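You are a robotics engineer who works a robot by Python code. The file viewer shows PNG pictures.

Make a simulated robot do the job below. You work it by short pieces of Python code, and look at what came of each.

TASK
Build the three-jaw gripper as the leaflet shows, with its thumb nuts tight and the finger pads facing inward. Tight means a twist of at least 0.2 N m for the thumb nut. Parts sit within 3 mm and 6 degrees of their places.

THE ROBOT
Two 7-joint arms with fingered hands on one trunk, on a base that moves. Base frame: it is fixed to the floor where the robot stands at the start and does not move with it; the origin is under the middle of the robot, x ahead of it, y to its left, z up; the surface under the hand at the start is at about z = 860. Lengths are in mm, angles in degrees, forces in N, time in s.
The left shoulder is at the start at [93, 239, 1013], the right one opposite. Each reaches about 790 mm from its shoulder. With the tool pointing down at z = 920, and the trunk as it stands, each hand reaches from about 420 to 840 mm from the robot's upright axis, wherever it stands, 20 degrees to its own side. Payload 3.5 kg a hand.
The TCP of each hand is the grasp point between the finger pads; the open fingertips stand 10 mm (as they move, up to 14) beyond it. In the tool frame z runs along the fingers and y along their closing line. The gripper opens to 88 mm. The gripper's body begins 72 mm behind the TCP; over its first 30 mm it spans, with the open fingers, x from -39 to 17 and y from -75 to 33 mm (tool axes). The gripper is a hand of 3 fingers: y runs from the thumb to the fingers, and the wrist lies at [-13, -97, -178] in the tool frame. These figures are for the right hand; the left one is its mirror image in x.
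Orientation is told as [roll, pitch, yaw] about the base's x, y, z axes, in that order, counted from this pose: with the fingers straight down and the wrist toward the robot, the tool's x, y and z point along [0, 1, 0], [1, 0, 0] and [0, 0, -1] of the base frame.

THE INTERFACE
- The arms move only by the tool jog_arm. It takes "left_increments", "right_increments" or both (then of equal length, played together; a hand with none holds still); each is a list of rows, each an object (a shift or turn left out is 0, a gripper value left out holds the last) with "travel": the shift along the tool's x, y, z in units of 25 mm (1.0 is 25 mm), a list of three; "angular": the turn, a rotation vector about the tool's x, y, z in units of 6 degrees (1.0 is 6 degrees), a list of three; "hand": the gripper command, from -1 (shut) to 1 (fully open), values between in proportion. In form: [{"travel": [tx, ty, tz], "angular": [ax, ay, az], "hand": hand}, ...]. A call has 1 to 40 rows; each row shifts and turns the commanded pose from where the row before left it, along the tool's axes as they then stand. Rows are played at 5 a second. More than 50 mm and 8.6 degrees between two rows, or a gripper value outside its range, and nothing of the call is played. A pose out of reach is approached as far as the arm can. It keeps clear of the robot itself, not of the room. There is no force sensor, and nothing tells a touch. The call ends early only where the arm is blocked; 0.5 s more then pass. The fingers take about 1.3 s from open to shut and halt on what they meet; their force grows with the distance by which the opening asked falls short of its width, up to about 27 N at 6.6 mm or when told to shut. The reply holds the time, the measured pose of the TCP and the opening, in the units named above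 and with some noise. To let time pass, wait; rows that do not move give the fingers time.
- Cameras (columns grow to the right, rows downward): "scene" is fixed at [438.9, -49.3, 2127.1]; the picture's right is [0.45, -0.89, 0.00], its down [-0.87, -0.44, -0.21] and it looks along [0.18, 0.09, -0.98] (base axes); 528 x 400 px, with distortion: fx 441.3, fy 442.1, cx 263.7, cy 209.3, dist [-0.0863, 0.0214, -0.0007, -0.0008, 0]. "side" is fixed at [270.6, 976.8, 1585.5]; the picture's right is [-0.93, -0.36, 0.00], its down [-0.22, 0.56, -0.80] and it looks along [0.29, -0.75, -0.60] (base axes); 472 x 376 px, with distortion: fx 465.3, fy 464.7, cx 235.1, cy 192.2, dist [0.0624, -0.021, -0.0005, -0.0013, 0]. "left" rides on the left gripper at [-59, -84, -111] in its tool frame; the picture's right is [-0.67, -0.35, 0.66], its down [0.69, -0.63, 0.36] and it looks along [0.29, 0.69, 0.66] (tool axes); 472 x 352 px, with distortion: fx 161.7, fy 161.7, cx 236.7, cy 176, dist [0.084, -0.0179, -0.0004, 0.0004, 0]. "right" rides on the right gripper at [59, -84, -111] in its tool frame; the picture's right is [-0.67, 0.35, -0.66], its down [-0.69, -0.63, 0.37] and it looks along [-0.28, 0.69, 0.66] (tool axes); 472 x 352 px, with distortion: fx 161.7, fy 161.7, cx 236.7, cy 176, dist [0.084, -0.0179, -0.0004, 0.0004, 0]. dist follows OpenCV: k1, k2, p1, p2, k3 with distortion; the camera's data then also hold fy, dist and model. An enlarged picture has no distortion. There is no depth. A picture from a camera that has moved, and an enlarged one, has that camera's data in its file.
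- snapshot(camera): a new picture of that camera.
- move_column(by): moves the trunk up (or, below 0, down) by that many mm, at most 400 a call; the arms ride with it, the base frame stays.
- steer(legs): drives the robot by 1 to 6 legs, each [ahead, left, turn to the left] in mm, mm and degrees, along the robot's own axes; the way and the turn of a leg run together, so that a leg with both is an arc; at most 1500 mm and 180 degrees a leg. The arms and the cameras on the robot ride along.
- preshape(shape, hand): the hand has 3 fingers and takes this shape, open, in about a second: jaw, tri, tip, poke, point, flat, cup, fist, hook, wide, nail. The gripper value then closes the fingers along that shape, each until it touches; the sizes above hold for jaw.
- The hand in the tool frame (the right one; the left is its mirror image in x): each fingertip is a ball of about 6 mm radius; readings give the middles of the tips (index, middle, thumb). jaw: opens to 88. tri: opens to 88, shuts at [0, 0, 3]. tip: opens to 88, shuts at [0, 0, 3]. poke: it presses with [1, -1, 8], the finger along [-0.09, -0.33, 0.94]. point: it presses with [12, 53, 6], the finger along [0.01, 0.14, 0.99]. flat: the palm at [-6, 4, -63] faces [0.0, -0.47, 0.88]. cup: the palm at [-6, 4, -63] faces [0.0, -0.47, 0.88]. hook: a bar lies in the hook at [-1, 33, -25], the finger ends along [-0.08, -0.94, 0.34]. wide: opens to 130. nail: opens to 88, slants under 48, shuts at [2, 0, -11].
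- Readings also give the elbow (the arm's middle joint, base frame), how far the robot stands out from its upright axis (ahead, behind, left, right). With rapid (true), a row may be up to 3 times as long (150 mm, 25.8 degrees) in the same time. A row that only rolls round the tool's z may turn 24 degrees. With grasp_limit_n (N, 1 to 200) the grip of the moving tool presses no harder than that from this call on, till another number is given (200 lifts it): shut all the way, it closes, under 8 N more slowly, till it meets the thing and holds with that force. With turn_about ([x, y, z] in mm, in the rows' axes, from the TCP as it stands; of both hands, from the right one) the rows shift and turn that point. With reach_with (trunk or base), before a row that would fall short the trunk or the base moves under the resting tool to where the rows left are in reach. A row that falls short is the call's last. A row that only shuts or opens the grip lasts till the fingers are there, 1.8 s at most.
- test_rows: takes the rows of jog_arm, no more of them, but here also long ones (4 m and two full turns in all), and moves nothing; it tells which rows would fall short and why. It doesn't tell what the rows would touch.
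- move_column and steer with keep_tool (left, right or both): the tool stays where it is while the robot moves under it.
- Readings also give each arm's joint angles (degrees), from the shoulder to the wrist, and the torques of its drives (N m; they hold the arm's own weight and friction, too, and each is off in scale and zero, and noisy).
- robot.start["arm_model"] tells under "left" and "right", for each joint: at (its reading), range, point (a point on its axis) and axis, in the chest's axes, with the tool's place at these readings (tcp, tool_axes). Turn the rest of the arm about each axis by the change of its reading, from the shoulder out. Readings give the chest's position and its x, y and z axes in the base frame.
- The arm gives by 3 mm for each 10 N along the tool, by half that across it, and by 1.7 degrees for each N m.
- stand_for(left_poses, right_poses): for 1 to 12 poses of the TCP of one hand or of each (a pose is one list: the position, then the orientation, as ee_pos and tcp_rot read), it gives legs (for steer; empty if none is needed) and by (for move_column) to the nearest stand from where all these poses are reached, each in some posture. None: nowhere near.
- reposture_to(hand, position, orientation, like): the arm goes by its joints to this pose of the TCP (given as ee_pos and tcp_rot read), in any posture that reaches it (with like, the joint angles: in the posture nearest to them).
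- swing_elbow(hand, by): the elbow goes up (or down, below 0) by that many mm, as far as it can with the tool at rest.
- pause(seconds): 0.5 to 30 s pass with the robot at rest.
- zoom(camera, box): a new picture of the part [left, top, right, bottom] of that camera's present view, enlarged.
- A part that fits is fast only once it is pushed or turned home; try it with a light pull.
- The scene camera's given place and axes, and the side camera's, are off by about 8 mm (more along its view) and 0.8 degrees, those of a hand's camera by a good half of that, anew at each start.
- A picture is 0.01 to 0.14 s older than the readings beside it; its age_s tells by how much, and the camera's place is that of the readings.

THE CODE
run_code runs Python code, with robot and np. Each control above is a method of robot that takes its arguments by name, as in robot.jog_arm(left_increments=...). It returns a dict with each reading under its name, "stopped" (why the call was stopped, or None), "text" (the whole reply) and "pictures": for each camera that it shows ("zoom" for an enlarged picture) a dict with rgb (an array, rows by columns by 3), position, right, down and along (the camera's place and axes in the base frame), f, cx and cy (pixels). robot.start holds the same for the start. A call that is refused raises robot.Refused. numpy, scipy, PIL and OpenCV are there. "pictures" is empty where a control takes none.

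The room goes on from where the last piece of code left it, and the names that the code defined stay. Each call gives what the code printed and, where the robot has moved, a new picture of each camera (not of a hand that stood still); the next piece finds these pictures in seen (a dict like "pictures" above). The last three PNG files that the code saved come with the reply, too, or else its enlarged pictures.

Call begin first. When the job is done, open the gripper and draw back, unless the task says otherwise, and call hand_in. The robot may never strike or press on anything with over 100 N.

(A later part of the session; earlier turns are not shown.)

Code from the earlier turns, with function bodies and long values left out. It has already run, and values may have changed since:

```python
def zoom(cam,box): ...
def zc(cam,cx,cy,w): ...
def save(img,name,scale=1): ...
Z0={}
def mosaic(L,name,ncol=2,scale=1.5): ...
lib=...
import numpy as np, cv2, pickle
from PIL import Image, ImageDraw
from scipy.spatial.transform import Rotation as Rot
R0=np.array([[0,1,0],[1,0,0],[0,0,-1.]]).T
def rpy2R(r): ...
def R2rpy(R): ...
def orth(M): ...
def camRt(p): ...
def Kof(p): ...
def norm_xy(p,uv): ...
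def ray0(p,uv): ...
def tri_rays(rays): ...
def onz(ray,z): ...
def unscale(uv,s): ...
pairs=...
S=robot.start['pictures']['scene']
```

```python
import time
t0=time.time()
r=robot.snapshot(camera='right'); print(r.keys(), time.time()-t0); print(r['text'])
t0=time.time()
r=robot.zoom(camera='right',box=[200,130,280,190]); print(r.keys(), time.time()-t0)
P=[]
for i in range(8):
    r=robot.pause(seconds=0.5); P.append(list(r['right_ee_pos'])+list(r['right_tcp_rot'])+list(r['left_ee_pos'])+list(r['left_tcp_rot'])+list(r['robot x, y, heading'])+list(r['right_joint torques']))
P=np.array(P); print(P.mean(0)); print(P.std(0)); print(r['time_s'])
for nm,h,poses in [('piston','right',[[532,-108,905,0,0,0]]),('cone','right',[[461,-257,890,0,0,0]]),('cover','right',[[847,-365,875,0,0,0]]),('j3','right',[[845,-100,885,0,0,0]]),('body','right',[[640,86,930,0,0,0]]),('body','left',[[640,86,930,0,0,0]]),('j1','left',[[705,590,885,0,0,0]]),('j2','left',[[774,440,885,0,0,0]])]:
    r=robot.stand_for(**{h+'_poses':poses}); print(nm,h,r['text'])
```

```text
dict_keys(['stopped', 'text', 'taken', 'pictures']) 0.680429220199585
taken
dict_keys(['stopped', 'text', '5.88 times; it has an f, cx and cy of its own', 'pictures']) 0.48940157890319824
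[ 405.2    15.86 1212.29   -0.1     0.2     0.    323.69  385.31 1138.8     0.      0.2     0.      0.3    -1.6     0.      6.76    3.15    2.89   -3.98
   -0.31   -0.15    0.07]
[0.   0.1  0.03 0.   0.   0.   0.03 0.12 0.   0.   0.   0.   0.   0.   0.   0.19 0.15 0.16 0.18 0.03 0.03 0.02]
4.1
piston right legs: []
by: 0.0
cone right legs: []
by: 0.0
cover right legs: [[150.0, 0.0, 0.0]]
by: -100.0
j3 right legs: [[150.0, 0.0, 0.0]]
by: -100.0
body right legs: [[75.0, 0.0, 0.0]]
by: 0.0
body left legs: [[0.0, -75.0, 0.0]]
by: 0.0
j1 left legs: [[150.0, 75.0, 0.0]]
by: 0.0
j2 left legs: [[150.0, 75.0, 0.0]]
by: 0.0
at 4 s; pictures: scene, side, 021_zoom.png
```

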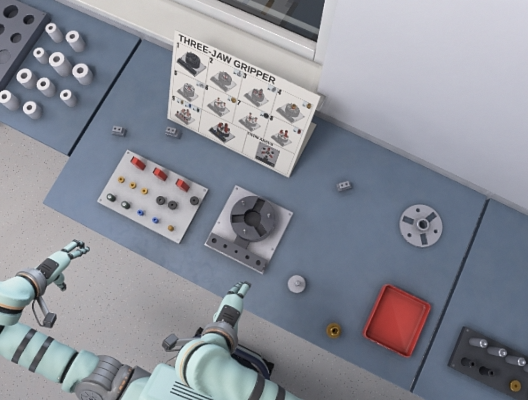

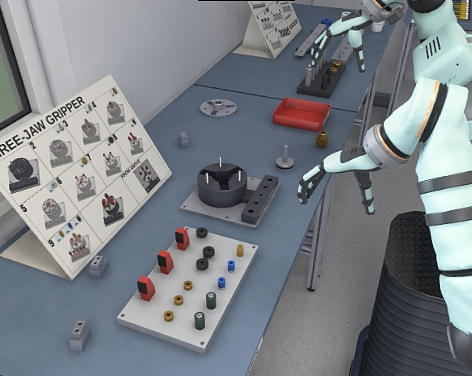

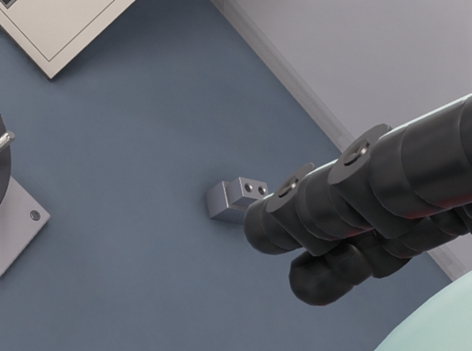

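```python
lib=r'''
AM=robot.start['arm_model']
def rotm(ax,a):
    x,y,z=ax; c=np.cos(a); s=np.sin(a); C=1-c
    return np.array([[c+x*x*C,x*y*C-z*s,x*z*C+y*s],[y*x*C+z*s,c+y*y*C,y*z*C-x*s],[z*x*C-y*s,z*y*C+x*s,c+z*z*C]])
_AM={h:dict(at=np.array(AM[h]['at']),rng=np.array(AM[h]['range']),pt=np.array(AM[h]['point']),ax=np.array([np.array(a)/np.linalg.norm(a) for a in AM[h]['axis']]),tcp=np.array(AM[h]['tcp']),R=orth(np.array(AM[h]['tool_axes']).T)) for h in AM}
def fk(h,q,chest=None):
    m=_AM[h]; R=np.eye(3); t=np.zeros(3); pts=[];axs=[]
    if chest is not None: R=chest[0].copy(); t=chest[1].copy()
    for i in range(7):
        pts.append(R@m['pt'][i]+t); axs.append(R@m['ax'][i])
        Ri=rotm(m['ax'][i],np.radians(q[i]-m['at'][i])); ti=m['pt'][i]-Ri@m['pt'][i]
        t=R@ti+t; R=R@Ri
    p=R@m['tcp']+t; pts=np.array(pts); axs=np.array(axs)
    J=np.vstack([np.cross(axs,p-pts).T,axs.T])
    return p,R@m['R'],J,pts
def chest_of(r): return orth(np.array(r['chest axes']).T),np.array(r['chest position'],float)
def ik(h,p,R,q0,chest,it=60,margin=3):
    m=_AM[h]; q=np.array(q0,float); lo=m['rng'][:,0]+margin; hi=m['rng'][:,1]-margin
    for k in range(it):
        pp,RR,J,_=fk(h,q,chest)
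        e=np.r_[p-pp,200*Rot.from_matrix(R@RR.T).as_rotvec()]
        if np.linalg.norm(e)<0.3: break
        J=J.copy(); J[3:]*=200
        for rep in range(3):
            dq=np.degrees(J.T@np.linalg.solve(J@J.T+100*np.eye(6),e))
            bad=((q<=lo)&(dq<0))|((q>=hi)&(dq>0))
            if not bad.any(): break
            J[:,bad]=0
        dq*=min(1,15/max(np.abs(dq).max(),1e-9))
        q=np.clip(q+dq,lo,hi)
    return q,np.linalg.norm(e)
'''
open('lib1.py','w').write(lib); exec(lib)
r=robot.pause(seconds=0.5); ch=chest_of(r)
for h in ['left','right']:
    p,R,J,pts=fk(h,r[h+'_joint angles'],ch); print(h,p,r[h+'_ee_pos'],R2rpy(R)); print(pts); print('axes in tool',(R.T@J[3:]).T[4:],'pts in tool',((pts-p)@R)[4:])
rng=np.random.default_rng(0)
def sols(h,p,R,ch,n=25):
    out=[]
    for k in range(n):
        q0=rng.uniform(_AM[h]['rng'][:,0],_AM[h]['rng'][:,1])
        q,e=ik(h,p,R,q0,ch)
        if e<0.5: out.append(q)
    return out
t0=time.time()
for yaw in range(-180,180,30):
    s=sols('right',np.array([640-100,86-250,940.]),rpy2R([0,0,yaw]),ch)
    print(yaw,len(s),[np.round(q).astype(int).tolist() for q in s[:3]])
print(time.time()-t0)
```

```text
left [ 320.13  384.34 1140.08] [323.7, 385.2, 1138.8] [-0.05 -0.05 -0.02]
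[[ 101.67  173.38 1005.72]
 [  92.29  239.79 1011.99]
 [  90.64  328.51 1029.4 ]
 [  99.43  530.58 1095.29]
 [ 142.25  504.16 1177.03]
 [ 223.09  397.25 1317.77]
 [ 256.25  397.23 1273.89]]
axes in tool [[ 0.55 -0.42  0.72]
 [-0.   -0.99  0.12]
 [ 0.   -0.6  -0.8 ]] pts in tool [[ 119.7  -177.9   -37.22]
 [  12.72  -96.88 -177.8 ]
 [  12.74  -63.76 -133.88]]
right [ 401.05   14.08 1213.64] [405.2, 15.9, 1212.3] [ 0.01 -0.04  0.01]
[[ 101.7  -172.62 1005.7 ]
 [ 117.28 -228.36 1040.23]
 [ 159.63 -248.94 1117.31]
 [ 261.25 -268.79 1303.18]
 [ 284.16 -187.11 1348.08]
 [ 304.06    1.37 1391.35]
 [ 337.26    1.34 1347.49]]
axes in tool [[ 0.97  0.1  -0.22]
 [ 0.69 -0.12  0.71]
 [ 0.    0.6   0.8 ]] pts in tool [[-201.17 -116.81 -134.54]
 [ -12.68  -96.87 -177.78]
 [ -12.72  -63.69 -133.9 ]]
-180 12 [[128, 48, -107, 66, -93, 144, -17], [142, -5, 140, 65, -24, 161, -95], [143, -4, 143, 65, -67, -156, -135]]
-150 8 [[132, 43, -111, 70, -108, 151, -49], [147, -10, 144, 69, -17, 136, -100], [130, 44, -108, 70, -161, -155, -98]]
-120 12 [[152, -20, 143, 80, -113, -111, 139], [153, 31, -144, 80, -76, 116, -62], [153, -19, 144, 80, -6, 111, -113]]
-90 5 [[145, 46, -119, 94, 154, -122, -169], [135, 49, -104, 94, -129, 139, -80], [145, 46, -119, 94, 154, -121, -169]]
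-60 7 [[165, 39, -144, 107, 136, -78, 147], [143, 55, -112, 108, 131, -113, 169], [129, 57, -94, 108, -142, 132, -97]]
-30 5 [[107, 64, -66, 118, -161, 134, -127], [143, 65, -111, 118, -126, 94, -99], [107, 64, -66, 118, -161, 134, -127]]
0 12 [[114, 76, -77, 122, -135, 93, -132], [139, 75, -107, 122, -123, 75, -121], [75, 47, -20, 121, 117, -157, 124]]
30 17 [[163, -14, 144, 118, -53, -84, -71], [158, -20, 136, 118, -46, -94, -65], [93, 77, -52, 118, -122, 83, -167]]
60 15 [[75, 64, -26, 108, 122, -100, 27], [-54, 138, 82, 99, 139, -57, -4], [-63, 138, 93, 99, 135, -62, 0]]
90 9 [[74, 48, -13, 94, 143, -130, 13], [81, 61, -32, 95, -106, 108, 108], [144, -9, 128, 95, -30, -144, -80]]
120 10 [[108, 65, -75, 82, -76, 106, 68], [142, -4, 132, 81, -31, -159, -88], [142, -4, 131, 81, -29, -161, -86]]
150 8 [[117, 56, -87, 71, -85, 129, 26], [135, 52, -123, 70, -57, 117, 18], [143, -1, 140, 70, -11, 161, -69]]
6.113731384277344
at 5 s; pictures: scene, side
```

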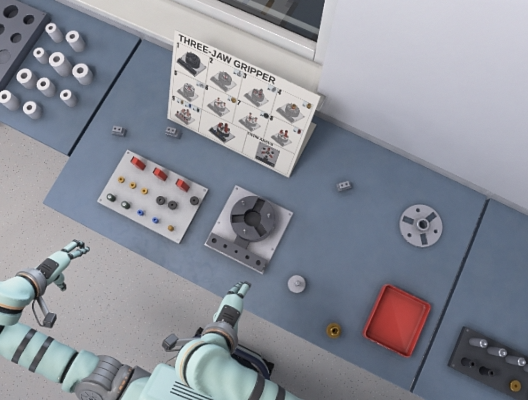

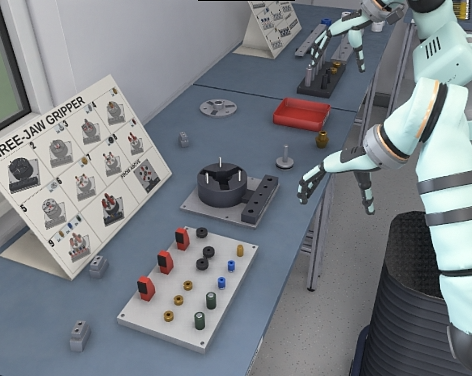

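```python
def grip_row(h,g,n=1,**kw):
    return robot.jog_arm(**{h+'_increments':[{'hand':float(g)}]*n},**kw)
L=[]
for sh in ['jaw','tri','tip']:
    r=robot.preshape(shape=sh,hand='left'); print(sh,r['left_finger_gap'],r['left_fingertips'])
    for g in [0,-0.5,-0.75]:
        r=grip_row('left',g); print('  ',g,r['left_finger_gap'],r['left_fingertips'],r['time_s'])
        if g==-0.5:
            L.append(zc('side',350,175,110)); L.append(zc('left',240,215,130))
mosaic(L,'a.png',2,1)
```

```text
jaw 87.6 [[-4.2, 49.3, 2.7], [8.7, 50.4, 3.7], [0.1, -49.5, 0.9]]
   0 43.2 [[-4.4, 27.2, 2.6], [9.4, 27.8, 4.0], [-0.4, -29.4, 2.4]] 7.3
   -0.5 19.3 [[-5.8, 16.1, 3.4], [9.4, 17.1, 3.7], [0.4, -16.5, 3.4]] 9.0
   -0.75 10.4 [[-4.4, 10.3, 3.6], [9.2, 12.0, 4.1], [0.2, -12.1, 3.3]] 10.1
tri 82.6 [[-7.4, 46.9, 3.2], [6.7, 49.4, 4.2], [0.0, -49.8, 2.1]]
   0 43.4 [[-7.0, 27.3, 2.7], [6.6, 26.5, 3.3], [0.0, -28.2, 2.9]] 12.6
   -0.5 20.8 [[-7.7, 17.1, 3.4], [7.1, 16.8, 3.2], [-0.2, -17.0, 2.6]] 14.1
   -0.75 10.2 [[-6.3, 8.2, 1.6], [8.6, 8.9, 1.5], [-0.7, -4.9, -0.8]] 15.1
tip 81.8 [[-0.5, 49.0, 1.8], [8.2, -2.9, -38.1], [-0.2, -50.1, 0.8]]
   0 44.4 [[0.2, 28.7, 2.5], [7.3, -2.9, -39.4], [0.1, -29.5, 3.2]] 18.0
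   -0.5 19.9 [[-0.6, 15.6, 3.6], [6.9, -3.4, -38.7], [0.5, -17.2, 3.2]] 19.6
   -0.75 11.3 [[-0.6, 6.1, 1.3], [6.6, -3.5, -40.2], [0.3, -5.5, -0.3]] 20.9
at 21 s; pictures: scene, left, side, a.png
```

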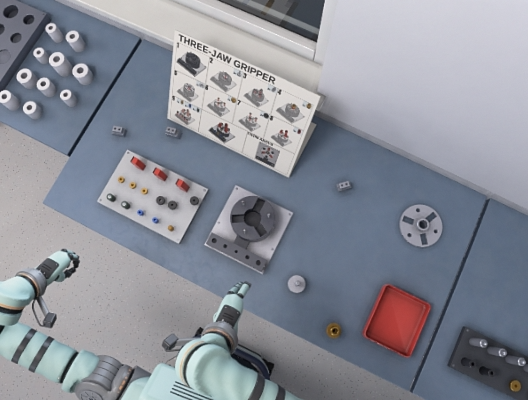

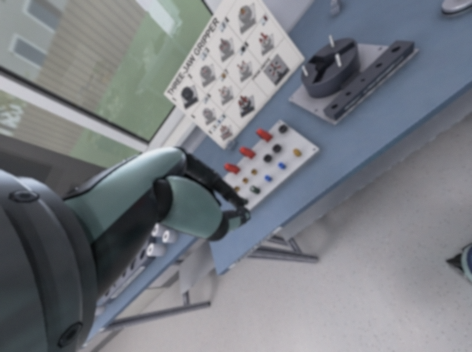

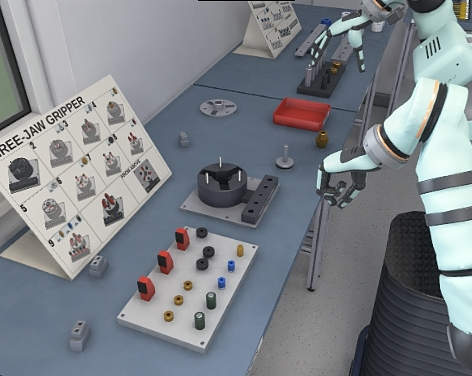

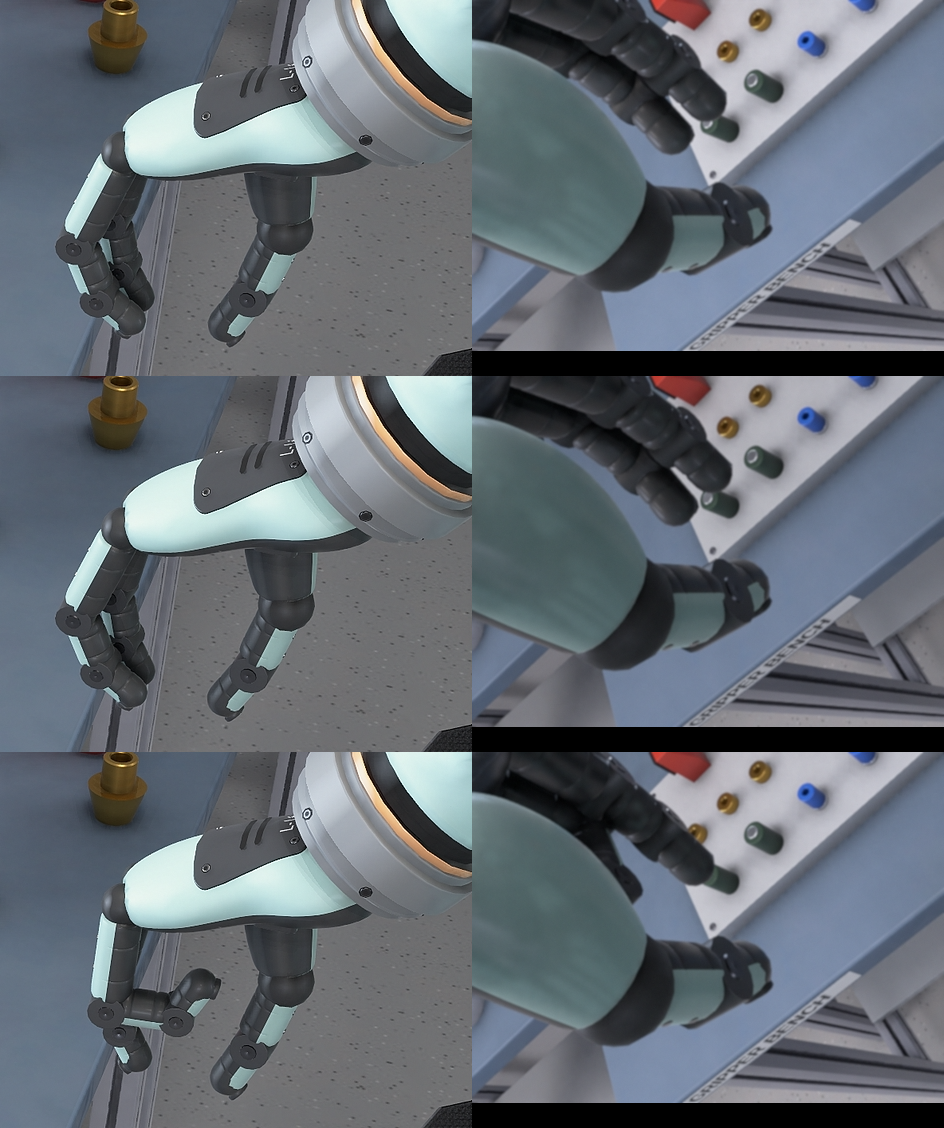

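```python
r=robot.preshape(shape='jaw',hand='left')
print(r['stands out'])
a=zoom('scene',[100,250,300,400]); b=zoom('side',[230,170,472,376]); 
c=robot.snapshot(camera='right')['pictures']['right']; d=robot.snapshot(camera='left')['pictures']['left']
mosaic([a,b,zoom('right',[0,170,240,352]),zoom('left',[232,170,472,352])],'a.png',2,1.3)
for z in [100,200,300,400]:
    print(z,[onz(ray0(c,uv),z) for uv in [(20,283),(70,295),(95,322),(90,345)]])
```

```text
[469.0, 240.0, 600.0, 324.0]
100 [array([233.26, 161.99, 100.  ]), array([262.91, -15.8 , 100.  ]), array([ 222.7 , -182.87,  100.  ]), array([ 158.52, -228.3 ,  100.  ])]
200 [array([240.44, 154.97, 200.  ]), array([267.67,  -8.28, 200.  ]), array([ 230.74, -161.7 ,  200.  ]), array([ 171.81, -203.42,  200.  ])]
300 [array([247.62, 147.95, 300.  ]), array([272.42,  -0.77, 300.  ]), array([ 238.79, -140.53,  300.  ]), array([ 185.1 , -178.53,  300.  ])]
400 [array([254.8 , 140.93, 400.  ]), array([277.18,   6.74, 400.  ]), array([ 246.83, -119.36,  400.  ]), array([ 198.39, -153.65,  400.  ])]
at 22 s; pictures: scene, left, side, a.png
```

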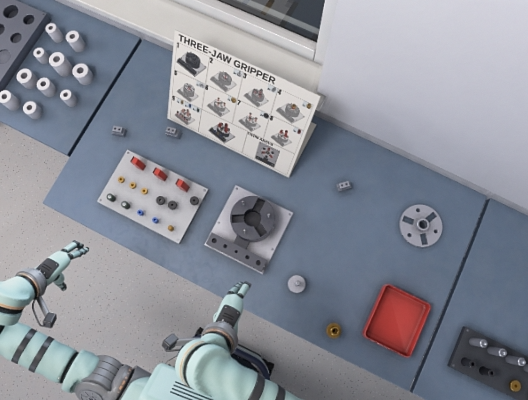

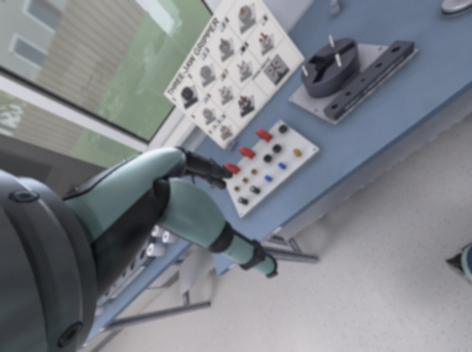

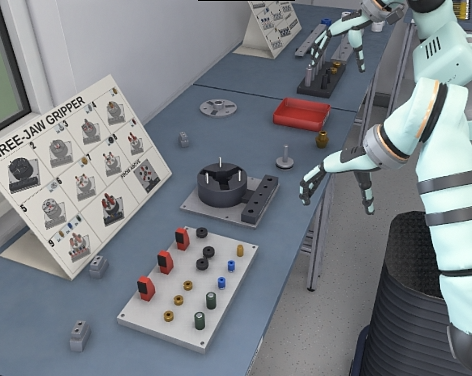

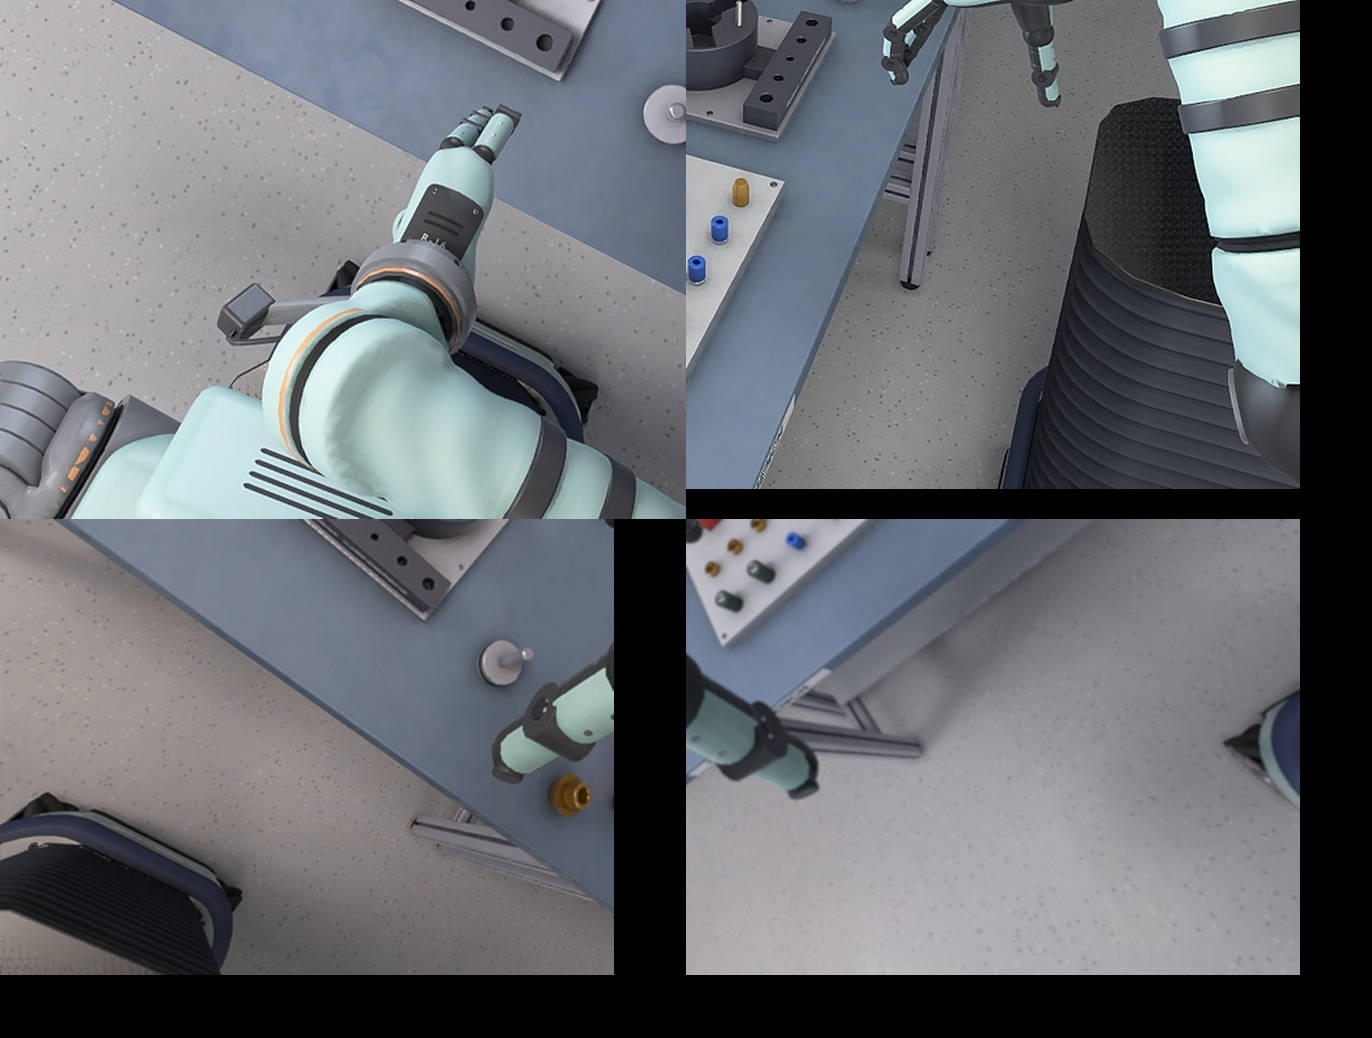

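```python
lib=r'''
CMD={}; LAST={}; GRIP={'left':1.0,'right':1.0}
def upd(r):
    global LAST
    if 'left_ee_pos' in r or 'right_ee_pos' in r: LAST.update({k:v for k,v in r.items() if k!='pictures'})
    if r.get('stopped'): print('STOPPED:',r['stopped'])
    return r
def pose(h,r=None):
    r=r or LAST
    return np.array(r[h+'_ee_pos'],float),rpy2R(r[h+'_tcp_rot'])
def wait(s=0.5): return upd(robot.pause(seconds=s))
def sync(h=None):
    wait(0.5)
    for k in ([h] if h else ['left','right']): CMD[k]=pose(k)
def asR(o):
    o=np.array(o,float)
    if o.ndim==0: return rpy2R([0,0,float(o)])
    return o if o.shape==(3,3) else rpy2R(o)
def mkrows(p0,Ra,wps,step=25,astep=6,ease=True):
    rows=[]; p=p0.copy(); R=Ra.copy()
    for (p1,R1) in wps:
        p1=np.array(p1,float); ps=p.copy(); Rs=R.copy()
        rv=Rot.from_matrix(Rs.T@R1).as_rotvec()
        n=max(np.linalg.norm(p1-ps)/step,np.degrees(np.linalg.norm(rv))/astep)
        if n<1e-6: continue
        n=int(np.ceil(n-1e-9))
        w=np.ones(n)
        if ease and n>=2: w=np.r_[0.4,np.ones(n),0.4]
        s=np.cumsum(w)/w.sum()
        for a in s:
            pn=ps+(p1-ps)*a; Rn=Rs@Rot.from_rotvec(rv*a).as_matrix()
            rows.append(({'travel':(R.T@(pn-p)/25).tolist(),'angular':(np.degrees(Rot.from_matrix(R.T@Rn).as_rotvec())/6).tolist()},pn,Rn))
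            p,R=pn,Rn
    return rows
def test(h,wps):
    wps=[(np.array(p,float),asR(o)) for p,o in wps]
    rows=mkrows(*CMD[h],wps,step=60,astep=15,ease=False)
    return robot.test_rows(**{h+'_increments':[x[0] for x in rows][:40]})['text']
def path(h,wps,step=25,astep=6,ease=True,**kw):
    wps=[(np.array(p,float),asR(o)) for p,o in wps]
    rows=mkrows(*CMD[h],wps,step,astep,ease); r=None
    for i in range(0,len(rows),40):
        c=rows[i:i+40]
        r=upd(robot.jog_arm(**{h+'_increments':[x[0] for x in c]},**kw))
        CMD[h]=(c[-1][1],c[-1][2])
        e=err(h)
        if r['stopped'] or np.linalg.norm(e[:3])>12 or np.linalg.norm(e[3:])>5:
            print(r['text'][:700]); CMD[h]=pose(h); raise RuntimeError('move fell short %s'%e)
    return r
def move(h,p=None,o=None,**kw):
    return path(h,[(CMD[h][0] if p is None else p,CMD[h][1] if o is None else o)],**kw)
def rel(h,d,**kw): return move(h,CMD[h][0]+np.array(d,float),**kw)
def err(h):
    p,R=pose(h); return np.r_[p-CMD[h][0],np.degrees(Rot.from_matrix(R@CMD[h][1].T).as_rotvec())]
def tips(h): return np.array(LAST[h+'_fingertips'],float)
def gap2g(gap): return float(np.clip(gap/44.-1,-1,1))
def grip(h,gap,n=1,lim=None):
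    kw={} if lim is None else {'grasp_limit_n':lim}
    r=upd(robot.jog_arm(**{h+'_increments':[{'hand':gap2g(gap)}]*n},**kw)); return r
def shape(h,s): return upd(robot.preshape(shape=s,hand=h))
def st(h):
    p,R=pose(h); print(h,'pos',p,'rpy',R2rpy(R),'err',err(h),'gap',LAST[h+'_finger_gap'],'tips',LAST[h+'_fingertips'],'q',np.round(LAST[h+'_joint angles']).astype(int).tolist())
'''
open('lib2.py','w').write(lib); exec(lib)
r=upd(robot.steer(legs=[[110,0,0]])); print(r['text'])
sync()
for nm,h,w in [('body','right',[([600,60,1060],0),([640,86,930],0)]),('piston','right',[([532,-108,1060],0),([532,-108,900],0)]),('cone','right',[([461,-257,1060],0),([461,-257,890],0)]),('cover','right',[([847,-365,1060],0),([847,-365,875],0)]),('j3','right',[([845,-100,1060],43),([845,-100,885],43)]),
  ('body','left',[([600,160,1060],0),([640,86,930],0)]),('j1','left',[([705,590,1060],16),([705,590,885],16)]),('green','left',[([515,488,1060],0),([515,488,885],0)])]:
    print(nm,h,test(h,w))
```

```text
time_s: 23.7
left_ee_pos: [433.5, 387.3, 1138.8]
left_tcp_rot: [0.0, 0.2, 0.0]
left_finger_gap: 86.7
left_shape: jaw
left_fingertips: [[-4.5, 47.7, 2.9], [9.6, 49.9, 3.2], [0.4, -50.4, 1.1]]
left_joint angles: [-32.9, 98.8, 114.1, 114.2, 164.7, -140.5, 89.9]
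left_joint torques: [1.8, 5.68, 2.04, -1.58, -0.28, 0.01, -0.05]
left_elbow: [213.9, 526.4, 1095.1]
right_ee_pos: [516.1, 16.8, 1210.8]
right_tcp_rot: [-0.1, 0.1, 0.1]
right_finger_gap: 87.5
right_shape: jaw
right_fingertips: [[4.6, 48.8, 1.9], [-9.5, 49.7, 2.7], [0.2, -50.6, 2.2]]
right_joint angles: [168.0, 47.2, -85.3, 89.0, -106.9, 119.3, -143.0]
right_joint torques: [6.22, 3.51, 2.89, -3.68, -0.32, -0.21, 0.07]
right_elbow: [376.1, -271.1, 1304.3]
trunk travel left (down, up): [-107.0, 347.0]
robot x, y, heading: [112.1, -3.1, -0.0]
stands out: [468.0, 241.0, 600.0, 324.0]
chest position: [178.8, 1.4, 1018.5]
chest axes: [[0.9495, 0.0009, -0.3137], [-0.0014, 1.0, -0.0015], [0.3137, 0.0019, 0.9495]]
body right every row is in reach
right fingertips at the last pose, as now bent (base frame): [[688.0, 90.0, 930.0], [689.0, 76.0, 929.0], [589.0, 84.0, 931.0]]
piston right right hand would fall short: row 7 (row 7: joint 4, 5 at its end (1 is at the shoulder); short by 10.0 mm and 0.0 degrees; the last pose is in reach with the trunk moved by -50.0 mm; with reach_with the robot looks for a place from which the rows are in reach)
right fingertips at the last pose, as now bent (base frame): [[580.0, -104.0, 900.0], [581.0, -118.0, 899.0], [481.0, -109.0, 901.0]]
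cone right right hand would fall short: row 7, 8, 9 (row 7: joint 2, 4 at its end (1 is at the shoulder); short by 25.0 mm and 0.0 degrees; the last pose is in reach with the trunk moved by 150.0 mm; with reach_with the robot looks for a place from which the rows are in reach)
right fingertips at the last pose, as now bent (base frame): [[509.0, -253.0, 890.0], [510.0, -267.0, 889.0], [410.0, -258.0, 890.0]]
cover right right hand would fall short: row 7, 8, 9, 10, 11, 12, 13 (row 7: joint 7 at its end (1 is at the shoulder); short by 4.0 mm and 0.0 degrees; another posture of the arm reaches the last pose; with reach_with the robot looks for a place from which the rows are in reach)
right fingertips at the last pose, as now bent (base frame): [[895.0, -362.0, 875.0], [896.0, -376.0, 874.0], [796.0, -367.0, 876.0]]
j3 right right hand would fall short: row 5, 6, 7, 8, 9, 10 (row 5: joint 7 at its end (1 is at the shoulder); short by 44.0 mm and 5.0 degrees; another posture of the arm reaches the last pose; with reach_with the robot looks for a place from which the rows are in reach)
right fingertips at the last pose, as now bent (base frame): [[876.0, -64.0, 885.0], [886.0, -74.0, 885.0], [807.0, -136.0, 886.0]]
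body left left hand would fall short: row 7, 8 (row 7: joint 2 at its end (1 is at the shoulder); short by 24.0 mm and 0.0 degrees; another posture of the arm reaches the last pose; with reach_with the robot looks for a place from which the rows are in reach)
left fingertips at the last pose, as now bent (base frame): [[686.0, 79.0, 930.0], [688.0, 93.0, 930.0], [588.0, 84.0, 932.0]]
j1 left every row is in reach
left fingertips at the last pose, as now bent (base frame): [[751.0, 597.0, 885.0], [749.0, 611.0, 885.0], [655.0, 575.0, 887.0]]
green left every row is in reach
left fingertips at the last pose, as now bent (base frame): [[562.0, 482.0, 885.0], [564.0, 496.0, 885.0], [464.0, 487.0, 886.0]]
at 24 s; pictures: scene, right, left, side
```

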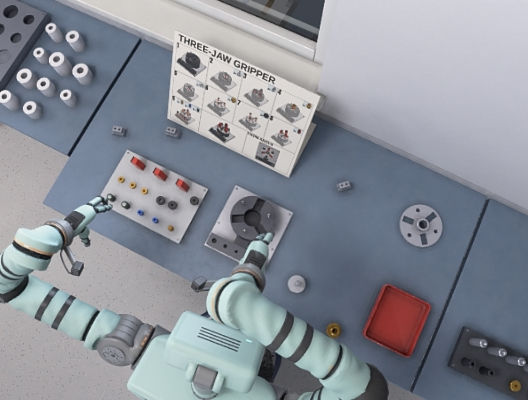

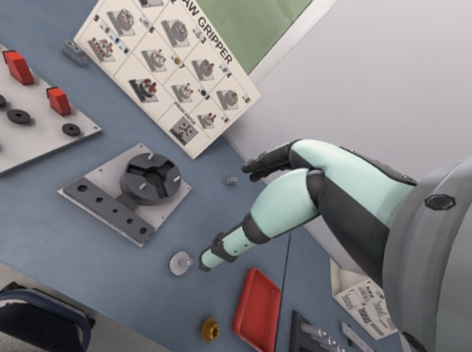

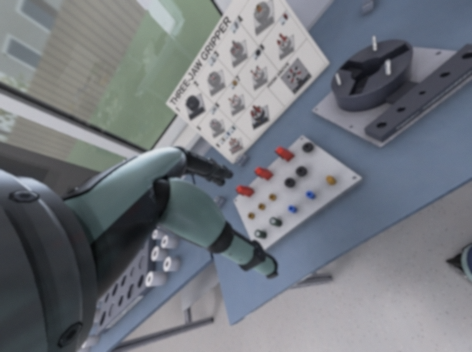

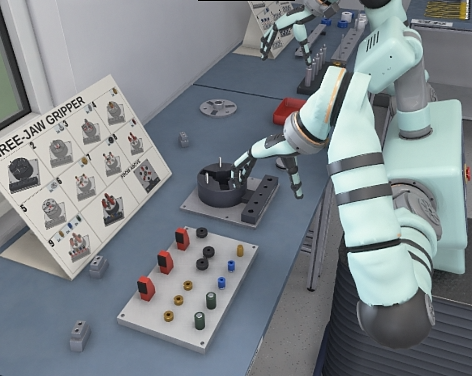

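```python
CH={0:chest_of(LAST)}
for k in [100,200]:
    r=upd(robot.move_column(by=100)); wait(0.5); CH[k]=chest_of(LAST)
    print(LAST['chest position'],LAST['chest axes'],LAST['trunk travel left (down, up)']); 
sync(); st('left'); st('right')
```

```text
[133.2, 1.4, 1129.0] [[0.9864, 0.0012, -0.1644], [-0.0015, 1.0, -0.0015], [0.1644, 0.0017, 0.9864]] [-207.0, 247.0]
[100.3, 2.0, 1231.3] [[0.9982, 0.0014, -0.0601], [-0.0014, 1.0, -0.0015], [0.0601, 0.0016, 0.9982]] [-307.0, 147.0]
left pos [ 435.   386.5 1338.8] rpy [-0.1  0.   0. ] err [0. 0. 0. 0. 0. 0.] gap 86.7 tips [[-4.5, 47.7, 2.9], [9.6, 49.9, 3.2], [0.4, -50.4, 1.1]] q [-4, 105, 58, 110, 146, -120, 73]
right pos [ 515.1   18.  1412.1] rpy [0.  0.2 0.1] err [0. 0. 0. 0. 0. 0.] gap 87.5 tips [[4.6, 48.8, 1.9], [-9.5, 49.7, 2.7], [0.2, -50.6, 2.2]] q [150, 43, -93, 82, -100, 104, -144]
at 29 s; pictures: scene, right, left, side
```

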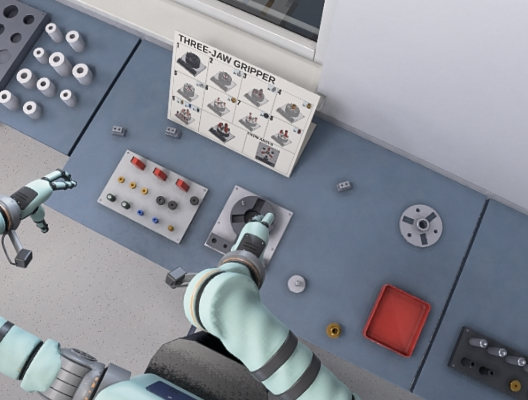

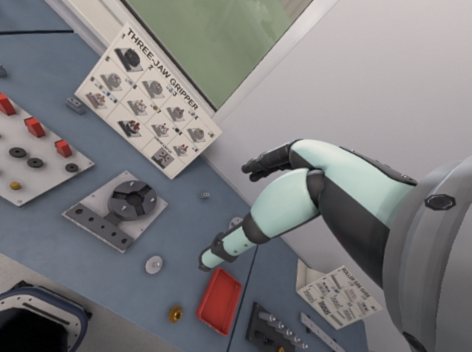

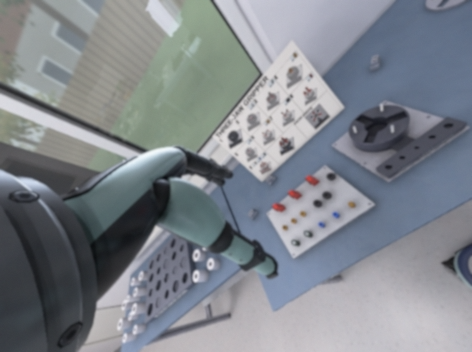

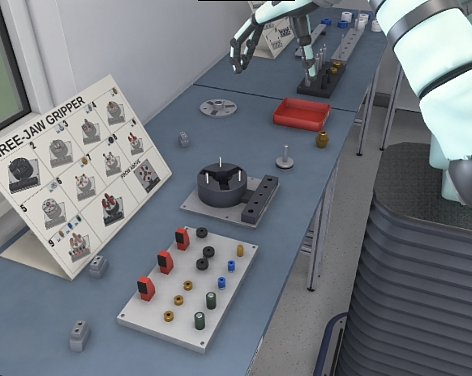

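```python
def sweep(h,p,q,ch,y0,d):
    y=y0
    while abs(y-y0)<300:
        q2,e=ik(h,p,rpy2R([0,0,y+d]),q,ch,it=25)
        if e>0.5 or np.abs(q2-q).max()>40: break
        q=q2;y+=d
    return y
def fam(q): return (int(np.sign(q[2])),int(np.sign(q[4])),int(np.sign(q[5])))
for k in [100,200]:
  for h in ['left','right']:
    p=np.array([640,86,940.]); y0=-20 if h=='left' else 30
    s=sols(h,p,rpy2R([0,0,y0]),CH[k],40); seenf={}
    for q in s:
        f=fam(q)
        if seenf.get(f,0)>=2: continue
        seenf[f]=seenf.get(f,0)+1
        print(k,h,np.round(q).astype(int),'elbow',fk(h,q,CH[k])[3][3].round(),sweep(h,p,q,CH[k],y0,-10),sweep(h,p,q,CH[k],y0,10))
```

```text
100 left [ 49 -20  12 110 115 136 109] elbow [354. 111. 912.] -90 50
100 left [ 140   38 -144  111 -134   20  -75] elbow [ 424.  256. 1341.] -40 280
100 left [ 49 -20  12 110 115 136 109] elbow [354. 111. 912.] -90 50
100 left [ 140   38 -144  111 -133   21  -75] elbow [ 424.  257. 1341.] -40 280
100 left [ 140   38 -144  111   57  -20  116] elbow [ 424.  256. 1341.] -40 80
100 left [  62   41  -39  111   78 -106   77] elbow [ 433.  369. 1011.] -150 80
100 left [  48  -16    8  110   43 -138   37] elbow [359. 129. 906.] -150 50
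100 left [  48  -15    8  110   44 -138   39] elbow [361. 134. 905.] -150 50
100 right [  75   17  -49   90   71 -102   74] elbow [ 474. -231. 1026.] -30 130
100 right [ 127   25 -117   91   88  -38   87] elbow [ 464. -193. 1275.] -70 130
100 right [ 143   10 -141   90  -85   11 -103] elbow [ 412. -112. 1320.] -80 50
100 right [  88   26  -66   91 -153   86 -150] elbow [ 492. -251. 1096.] -80 50
200 left [  58   41  -59   98 -161   77 -153] elbow [ 398.  373. 1121.] -50 120
200 left [  33  -16    7   96   26 -105   17] elbow [297. 142. 988.] -140 90
200 left [  61   42  -63   98 -159   74 -150] elbow [ 403.  376. 1134.] -50 120
200 left [  33   -3   -5   96   37 -106   31] elbow [311. 202. 980.] -140 90
200 left [  33  -16    7   96   26 -105   17] elbow [297. 142. 988.] -140 90
200 left [ 34 -18   9  96 139 105 129] elbow [296. 136. 990.] -140 10
200 left [  95   44 -110   98   60  -44   93] elbow [ 440.  339. 1281.] -140 90
200 left [ 35   7 -15  96 161 104 156] elbow [327. 251. 988.] -140 10
200 left [ 33 -16   7  96 140 105 131] elbow [298. 144. 987.] -140 10
200 right [ 120    2 -142   75 -109   11  -85] elbow [ 420. -104. 1331.] -50 110
200 right [ 78  19 -77  76  66 -66  71] elbow [ 450. -234. 1165.] -50 110
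200 right [ 121    1 -144   75 -111    9  -80] elbow [ 418.  -99. 1332.] -50 110
200 right [ 46 -13 -17  75  30 -93  34] elbow [ 343. -133. 1024.] -50 110
200 right [ 44 -20  -8  74 146  93 151] elbow [ 325. -106. 1025.] 20 60
200 right [ 44 -20  -8  74 146  93 151] elbow [ 325. -105. 1025.] 20 60
at 29 s; pictures: none, as the robot has not moved
```

```python
def repo(h,p,yaw,like):
    R=asR(yaw); q,e=ik(h,np.array(p,float),R,like,chest_of(LAST)); print('ik',q.round(),e)
    r=upd(robot.reposture_to(hand=h,position=[float(x) for x in p],orientation=R2rpy(R).tolist(),like=q.tolist()))
    wait(0.5); CMD[h]=(np.array(p,float),R); st(h)
repo('right',[560,-230,1200],0,[70,35,-60,100,70,-80,70])
repo('left',[560,330,1200],0,[70,35,-60,100,70,-80,70])
```

```text
ik [  79.   79.  -47.  123.  110. -105.   95.] 0.007312279428353892
right pos [ 559.8 -230.6 1199.7] rpy [-0.   0.2 -0.1] err [-0.2 -0.6 -0.3  0.   0.2 -0.1] gap 88.0 tips [[4.6, 48.8, 1.9], [-9.5, 49.7, 2.7], [0.2, -50.6, 2.2]] q [80, 80, -48, 123, 110, -104, 96]
ik [ 66.  94. -40. 118. 110. -89.  71.] 0.010268156726867997
left pos [ 561.6  330.5 1200.1] rpy [-0.1  0.  -0.1] err [ 1.6  0.5  0.1 -0.1  0.  -0.1] gap 86.7 tips [[-4.5, 47.7, 2.9], [9.6, 49.9, 3.2], [0.4, -50.4, 1.1]] q [67, 95, -40, 119, 111, -90, 72]
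at 38 s; pictures: scene, right, left, side
```

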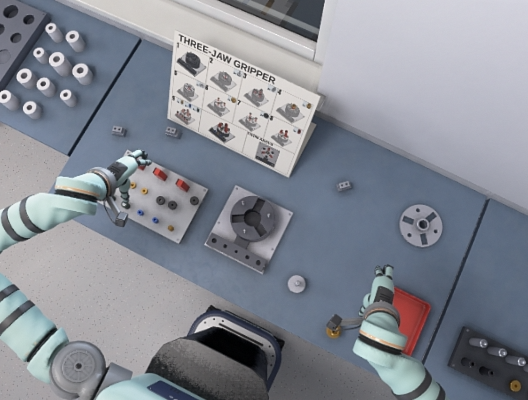

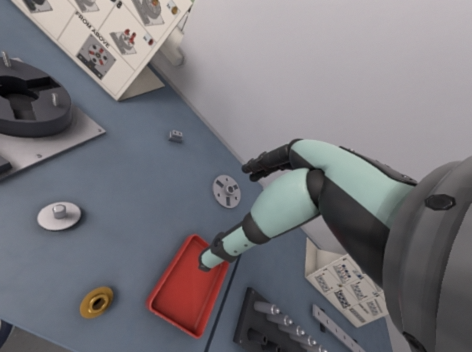

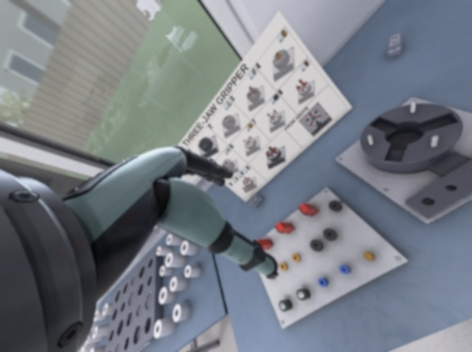

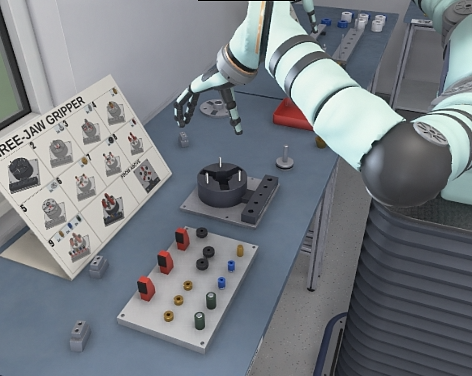

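```python
lib=r'''
SIZE={'scene':(528,400),'side':(472,376),'left':(472,352),'right':(472,352)}
if 'CAL' not in globals(): CAL={c:np.zeros(6) for c in SIZE}
def cam(p,cal=None):
    if '_Rt' not in p: p['_Rt']=camRt(p)
    R,t=p['_Rt']; d=(cal or CAL)[p['cam']]
    return R@Rot.from_rotvec(np.radians(d[3:6])).as_matrix(),t+R@d[:3]
def proj(p,X,cal=None):
    R,t=cam(p,cal); Y=(np.array(X,float).reshape(-1,3)-t)@R
    x=Y[:,0]/Y[:,2]; y=Y[:,1]/Y[:,2]
    if 'dist' in p:
        k1,k2,p1,p2,k3=p['dist']; r2=x*x+y*y; f=1+k1*r2+k2*r2*r2
        x,y=x*f+2*p1*x*y+p2*(r2+2*x*x),y*f+p1*(r2+2*y*y)+2*p2*x*y
    uv=np.c_[p['f']*x+p['cx'],p.get('fy',p['f'])*y+p['cy']]
    uv[Y[:,2]<=0]=-1e4
    return uv[0] if np.ndim(X)==1 else uv
def ray(p,uv):
    R,t=cam(p); n=norm_xy(p,uv)[0]; d=R@np.array([n[0],n[1],1]); return t,d/np.linalg.norm(d)
def snap(c):
    p=robot.snapshot(camera=c)['pictures'][c]; p['cam']=c; return p
def zoom(c,box):
    p=robot.zoom(camera=c,box=[float(b) for b in box])['pictures']['zoom']; p['cam']=c; return p
def zc(c,cx,cy,w):
    W,H=SIZE[c]; h=w*H/W
    cx=np.clip(cx,w/2,W-w/2); cy=np.clip(cy,h/2,H-h/2)
    return zoom(c,[cx-w/2,cy-h/2,cx+w/2,cy+h/2])
def look(c,X,mag=6,full=None):
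    full=full or snap(c); u,v=proj(full,np.array(X,float)); return zc(c,u,v,SIZE[c][0]/mag)
def inside(p,X,m=20):
    u,v=proj(p,np.array(X,float)); h,w=p['rgb'].shape[:2]; return m<u<w-m and m<v<h-m
def ortho(p,X,size=30,res=0.1,ax=None):
    # top view: image up = +x, image right = -y
    n=int(round(size/res))|1; g=(np.arange(n)-n//2)*res
    ex,ey=(np.array([0,-1.,0]),np.array([-1.,0,0])) if ax is None else ax
    P=np.array(X,float)+g[None,:,None]*ex+g[:,None,None]*ey
    uv=proj(p,P.reshape(-1,3)).reshape(n,n,2).astype(np.float32)
    return cv2.remap(p['rgb'],uv[...,0],uv[...,1],cv2.INTER_CUBIC)
def save(img,name,scale=1):
    if isinstance(img,dict): img=img['rgb']
    im=Image.fromarray(np.asarray(img).astype(np.uint8))
    if scale!=1: im=im.resize((int(im.width*scale),int(im.height*scale)),Image.BICUBIC)
    im.save(name)
def mosaic(L,name,ncol=2,scale=1.0):
    ims=[cv2.resize(x['rgb'] if isinstance(x,dict) else x,None,fx=scale,fy=scale,interpolation=cv2.INTER_CUBIC) for x in L]
    h=max(i.shape[0] for i in ims); w=max(i.shape[1] for i in ims)
    nr=(len(ims)+ncol-1)//ncol
    M=np.zeros((nr*h,ncol*w,3),np.uint8)
    for k,i in enumerate(ims):
        M[(k//ncol)*h:(k//ncol)*h+i.shape[0],(k%ncol)*w:(k%ncol)*w+i.shape[1]]=i
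    Image.fromarray(M).save(name)
    return h,w
'''
open('lib3.py','w').write(lib); exec(lib)
for k in Z0: Z0[k]['cam']='scene' if k.endswith('sc') else 'side'
F={'h1':[537.8,156.2,882],'h2':[537.6,121,882],'h3':[537.4,85.7,882],'h4':[537.2,50.3,882],'h5':[537,15,882],
'sFL':[705.9,173.9,860],'sNL':[592,173.3,860],'sNR':[591,-1.8,860],'sFR':[705,-1,860],
'studFL':[663.8,126.7,941],'studFR':[663.7,46.6,941],'studN':[594.7,86.3,941],
'tFL':[659.3,520.8,868],'tFR':[658.3,255.5,868],'tNL':[496,520.4,866],'tNR':[494.2,254.6,866],
'nut1':[573,353.8,882.6],'blue1':[515,387.7,887],'green1':[515.5,488.2,896],'bush1':[577.3,493.5,877]}
F={k:np.array(v,float) for k,v in F.items()}
VIEWS=[]
def collect(c,names=None,maxd=450):
    if c in('left','right'): wait(0.5)
    full=snap(c); zs=[]
    for k,X in F.items():
        if names and k not in names: continue
        if not inside(full,X,25): continue
        if c in('left','right') and np.linalg.norm(X-full['position'])>maxd: continue
        if any(inside(z,X,50) for z in zs): continue
        zs.append(look(c,X,6,full))
    VIEWS.append(dict(cam=c,full=full,zs=zs,last=dict(LAST))); return len(zs)
move('left',[520,520,1150],0); st('left')
RP=[([600,0,1060],[0,0,0]),([560,60,1020],[0,0,0]),([680,40,1040],[0,0,30]),([620,100,1040],[0,0,70]),([560,190,1060],[0,0,45]),([600,60,1080],[15,0,20]),([640,-20,1080],[0,-15,10]),([600,-20,1030],[0,0,-30])]
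print(test('right',RP))
for p,o in RP:
    move('right',p,o); n=collect('right'); st('right'); print(n)
mosaic([v['full'] for v in VIEWS],'a.png',3,0.8)
```

```text
left pos [ 520.2  520.5 1150. ] rpy [-0.1  0.  -0.1] err [ 0.2  0.5  0.  -0.1  0.  -0.1] gap 86.7 tips [[-4.5, 47.7, 2.9], [9.6, 49.9, 3.2], [0.4, -50.4, 1.1]] q [50, 121, -54, 104, 127, -51, 14]
every row is in reach
right fingertips at the last pose, as now bent (base frame): [[645.0, -40.0, 1028.0], [639.0, -53.0, 1027.0], [557.0, 5.0, 1029.0]]
right pos [ 600.3   -1.2 1059.9] rpy [ 0.   0.3 -0.1] err [ 0.3 -1.2 -0.1  0.   0.3 -0.1] gap 88.0 tips [[4.6, 48.8, 1.9], [-9.5, 49.7, 2.7], [0.2, -50.6, 2.2]] q [85, 34, -69, 104, 86, -109, 121]
8
right pos [ 560.7   61.3 1019.5] rpy [-0.   0.2 -0.1] err [ 0.7  1.3 -0.5  0.   0.2 -0.1] gap 88.0 tips [[4.6, 48.8, 1.9], [-9.5, 49.7, 2.7], [0.2, -50.6, 2.2]] q [85, 23, -75, 102, 83, -112, 132]
10
right pos [ 680.1   41.8 1038.9] rpy [ 0.1  0.1 29.9] err [ 0.1   1.8  -1.1   0.04  0.14 -0.1 ] gap 88.0 tips [[4.6, 48.8, 1.9], [-9.5, 49.7, 2.7], [0.2, -50.6, 2.2]] q [81, 27, -63, 79, 78, -77, 62]
7
right pos [ 619.9  100.1 1037.9] rpy [ 0.  -0.2 69.9] err [-0.1   0.1  -2.1   0.19 -0.07 -0.1 ] gap 88.0 tips [[4.6, 48.8, 1.9], [-9.5, 49.7, 2.7], [0.2, -50.6, 2.2]] q [78, 21, -58, 76, 97, -73, 16]
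15
right pos [ 561.   189.9 1060.1] rpy [-0.2  0.1 45.1] err [ 1.   -0.1   0.1  -0.21 -0.07  0.1 ] gap 88.0 tips [[4.6, 48.8, 1.9], [-9.5, 49.7, 2.7], [0.2, -50.6, 2.2]] q [89, 10, -67, 82, 80, -81, 69]
12
right pos [ 601.7   61.3 1079.8] rpy [14.8  0.  20. ] err [ 1.7   1.3  -0.2  -0.19 -0.07  0.  ] gap 88.0 tips [[4.6, 48.8, 1.9], [-9.5, 49.7, 2.7], [0.2, -50.6, 2.2]] q [80, 33, -62, 100, 80, -83, 92]
11
right pos [ 640.3  -18.2 1079. ] rpy [ -0.1 -15.    9.9] err [ 0.3   1.8  -1.   -0.1  -0.02 -0.13] gap 88.0 tips [[4.6, 48.8, 1.9], [-9.5, 49.7, 2.7], [0.2, -50.6, 2.2]] q [79, 40, -67, 109, 64, -96, 106]
6
right pos [ 601.4  -18.9 1030.2] rpy [ -0.   -0.1 -30. ] err [ 1.4   1.1   0.2  -0.05 -0.09 -0.  ] gap 88.0 tips [[4.6, 48.8, 1.9], [-9.5, 49.7, 2.7], [0.2, -50.6, 2.2]] q [87, 28, -76, 98, 99, -129, 160]
7
at 62 s; pictures: scene, right, left, side, a.png
```

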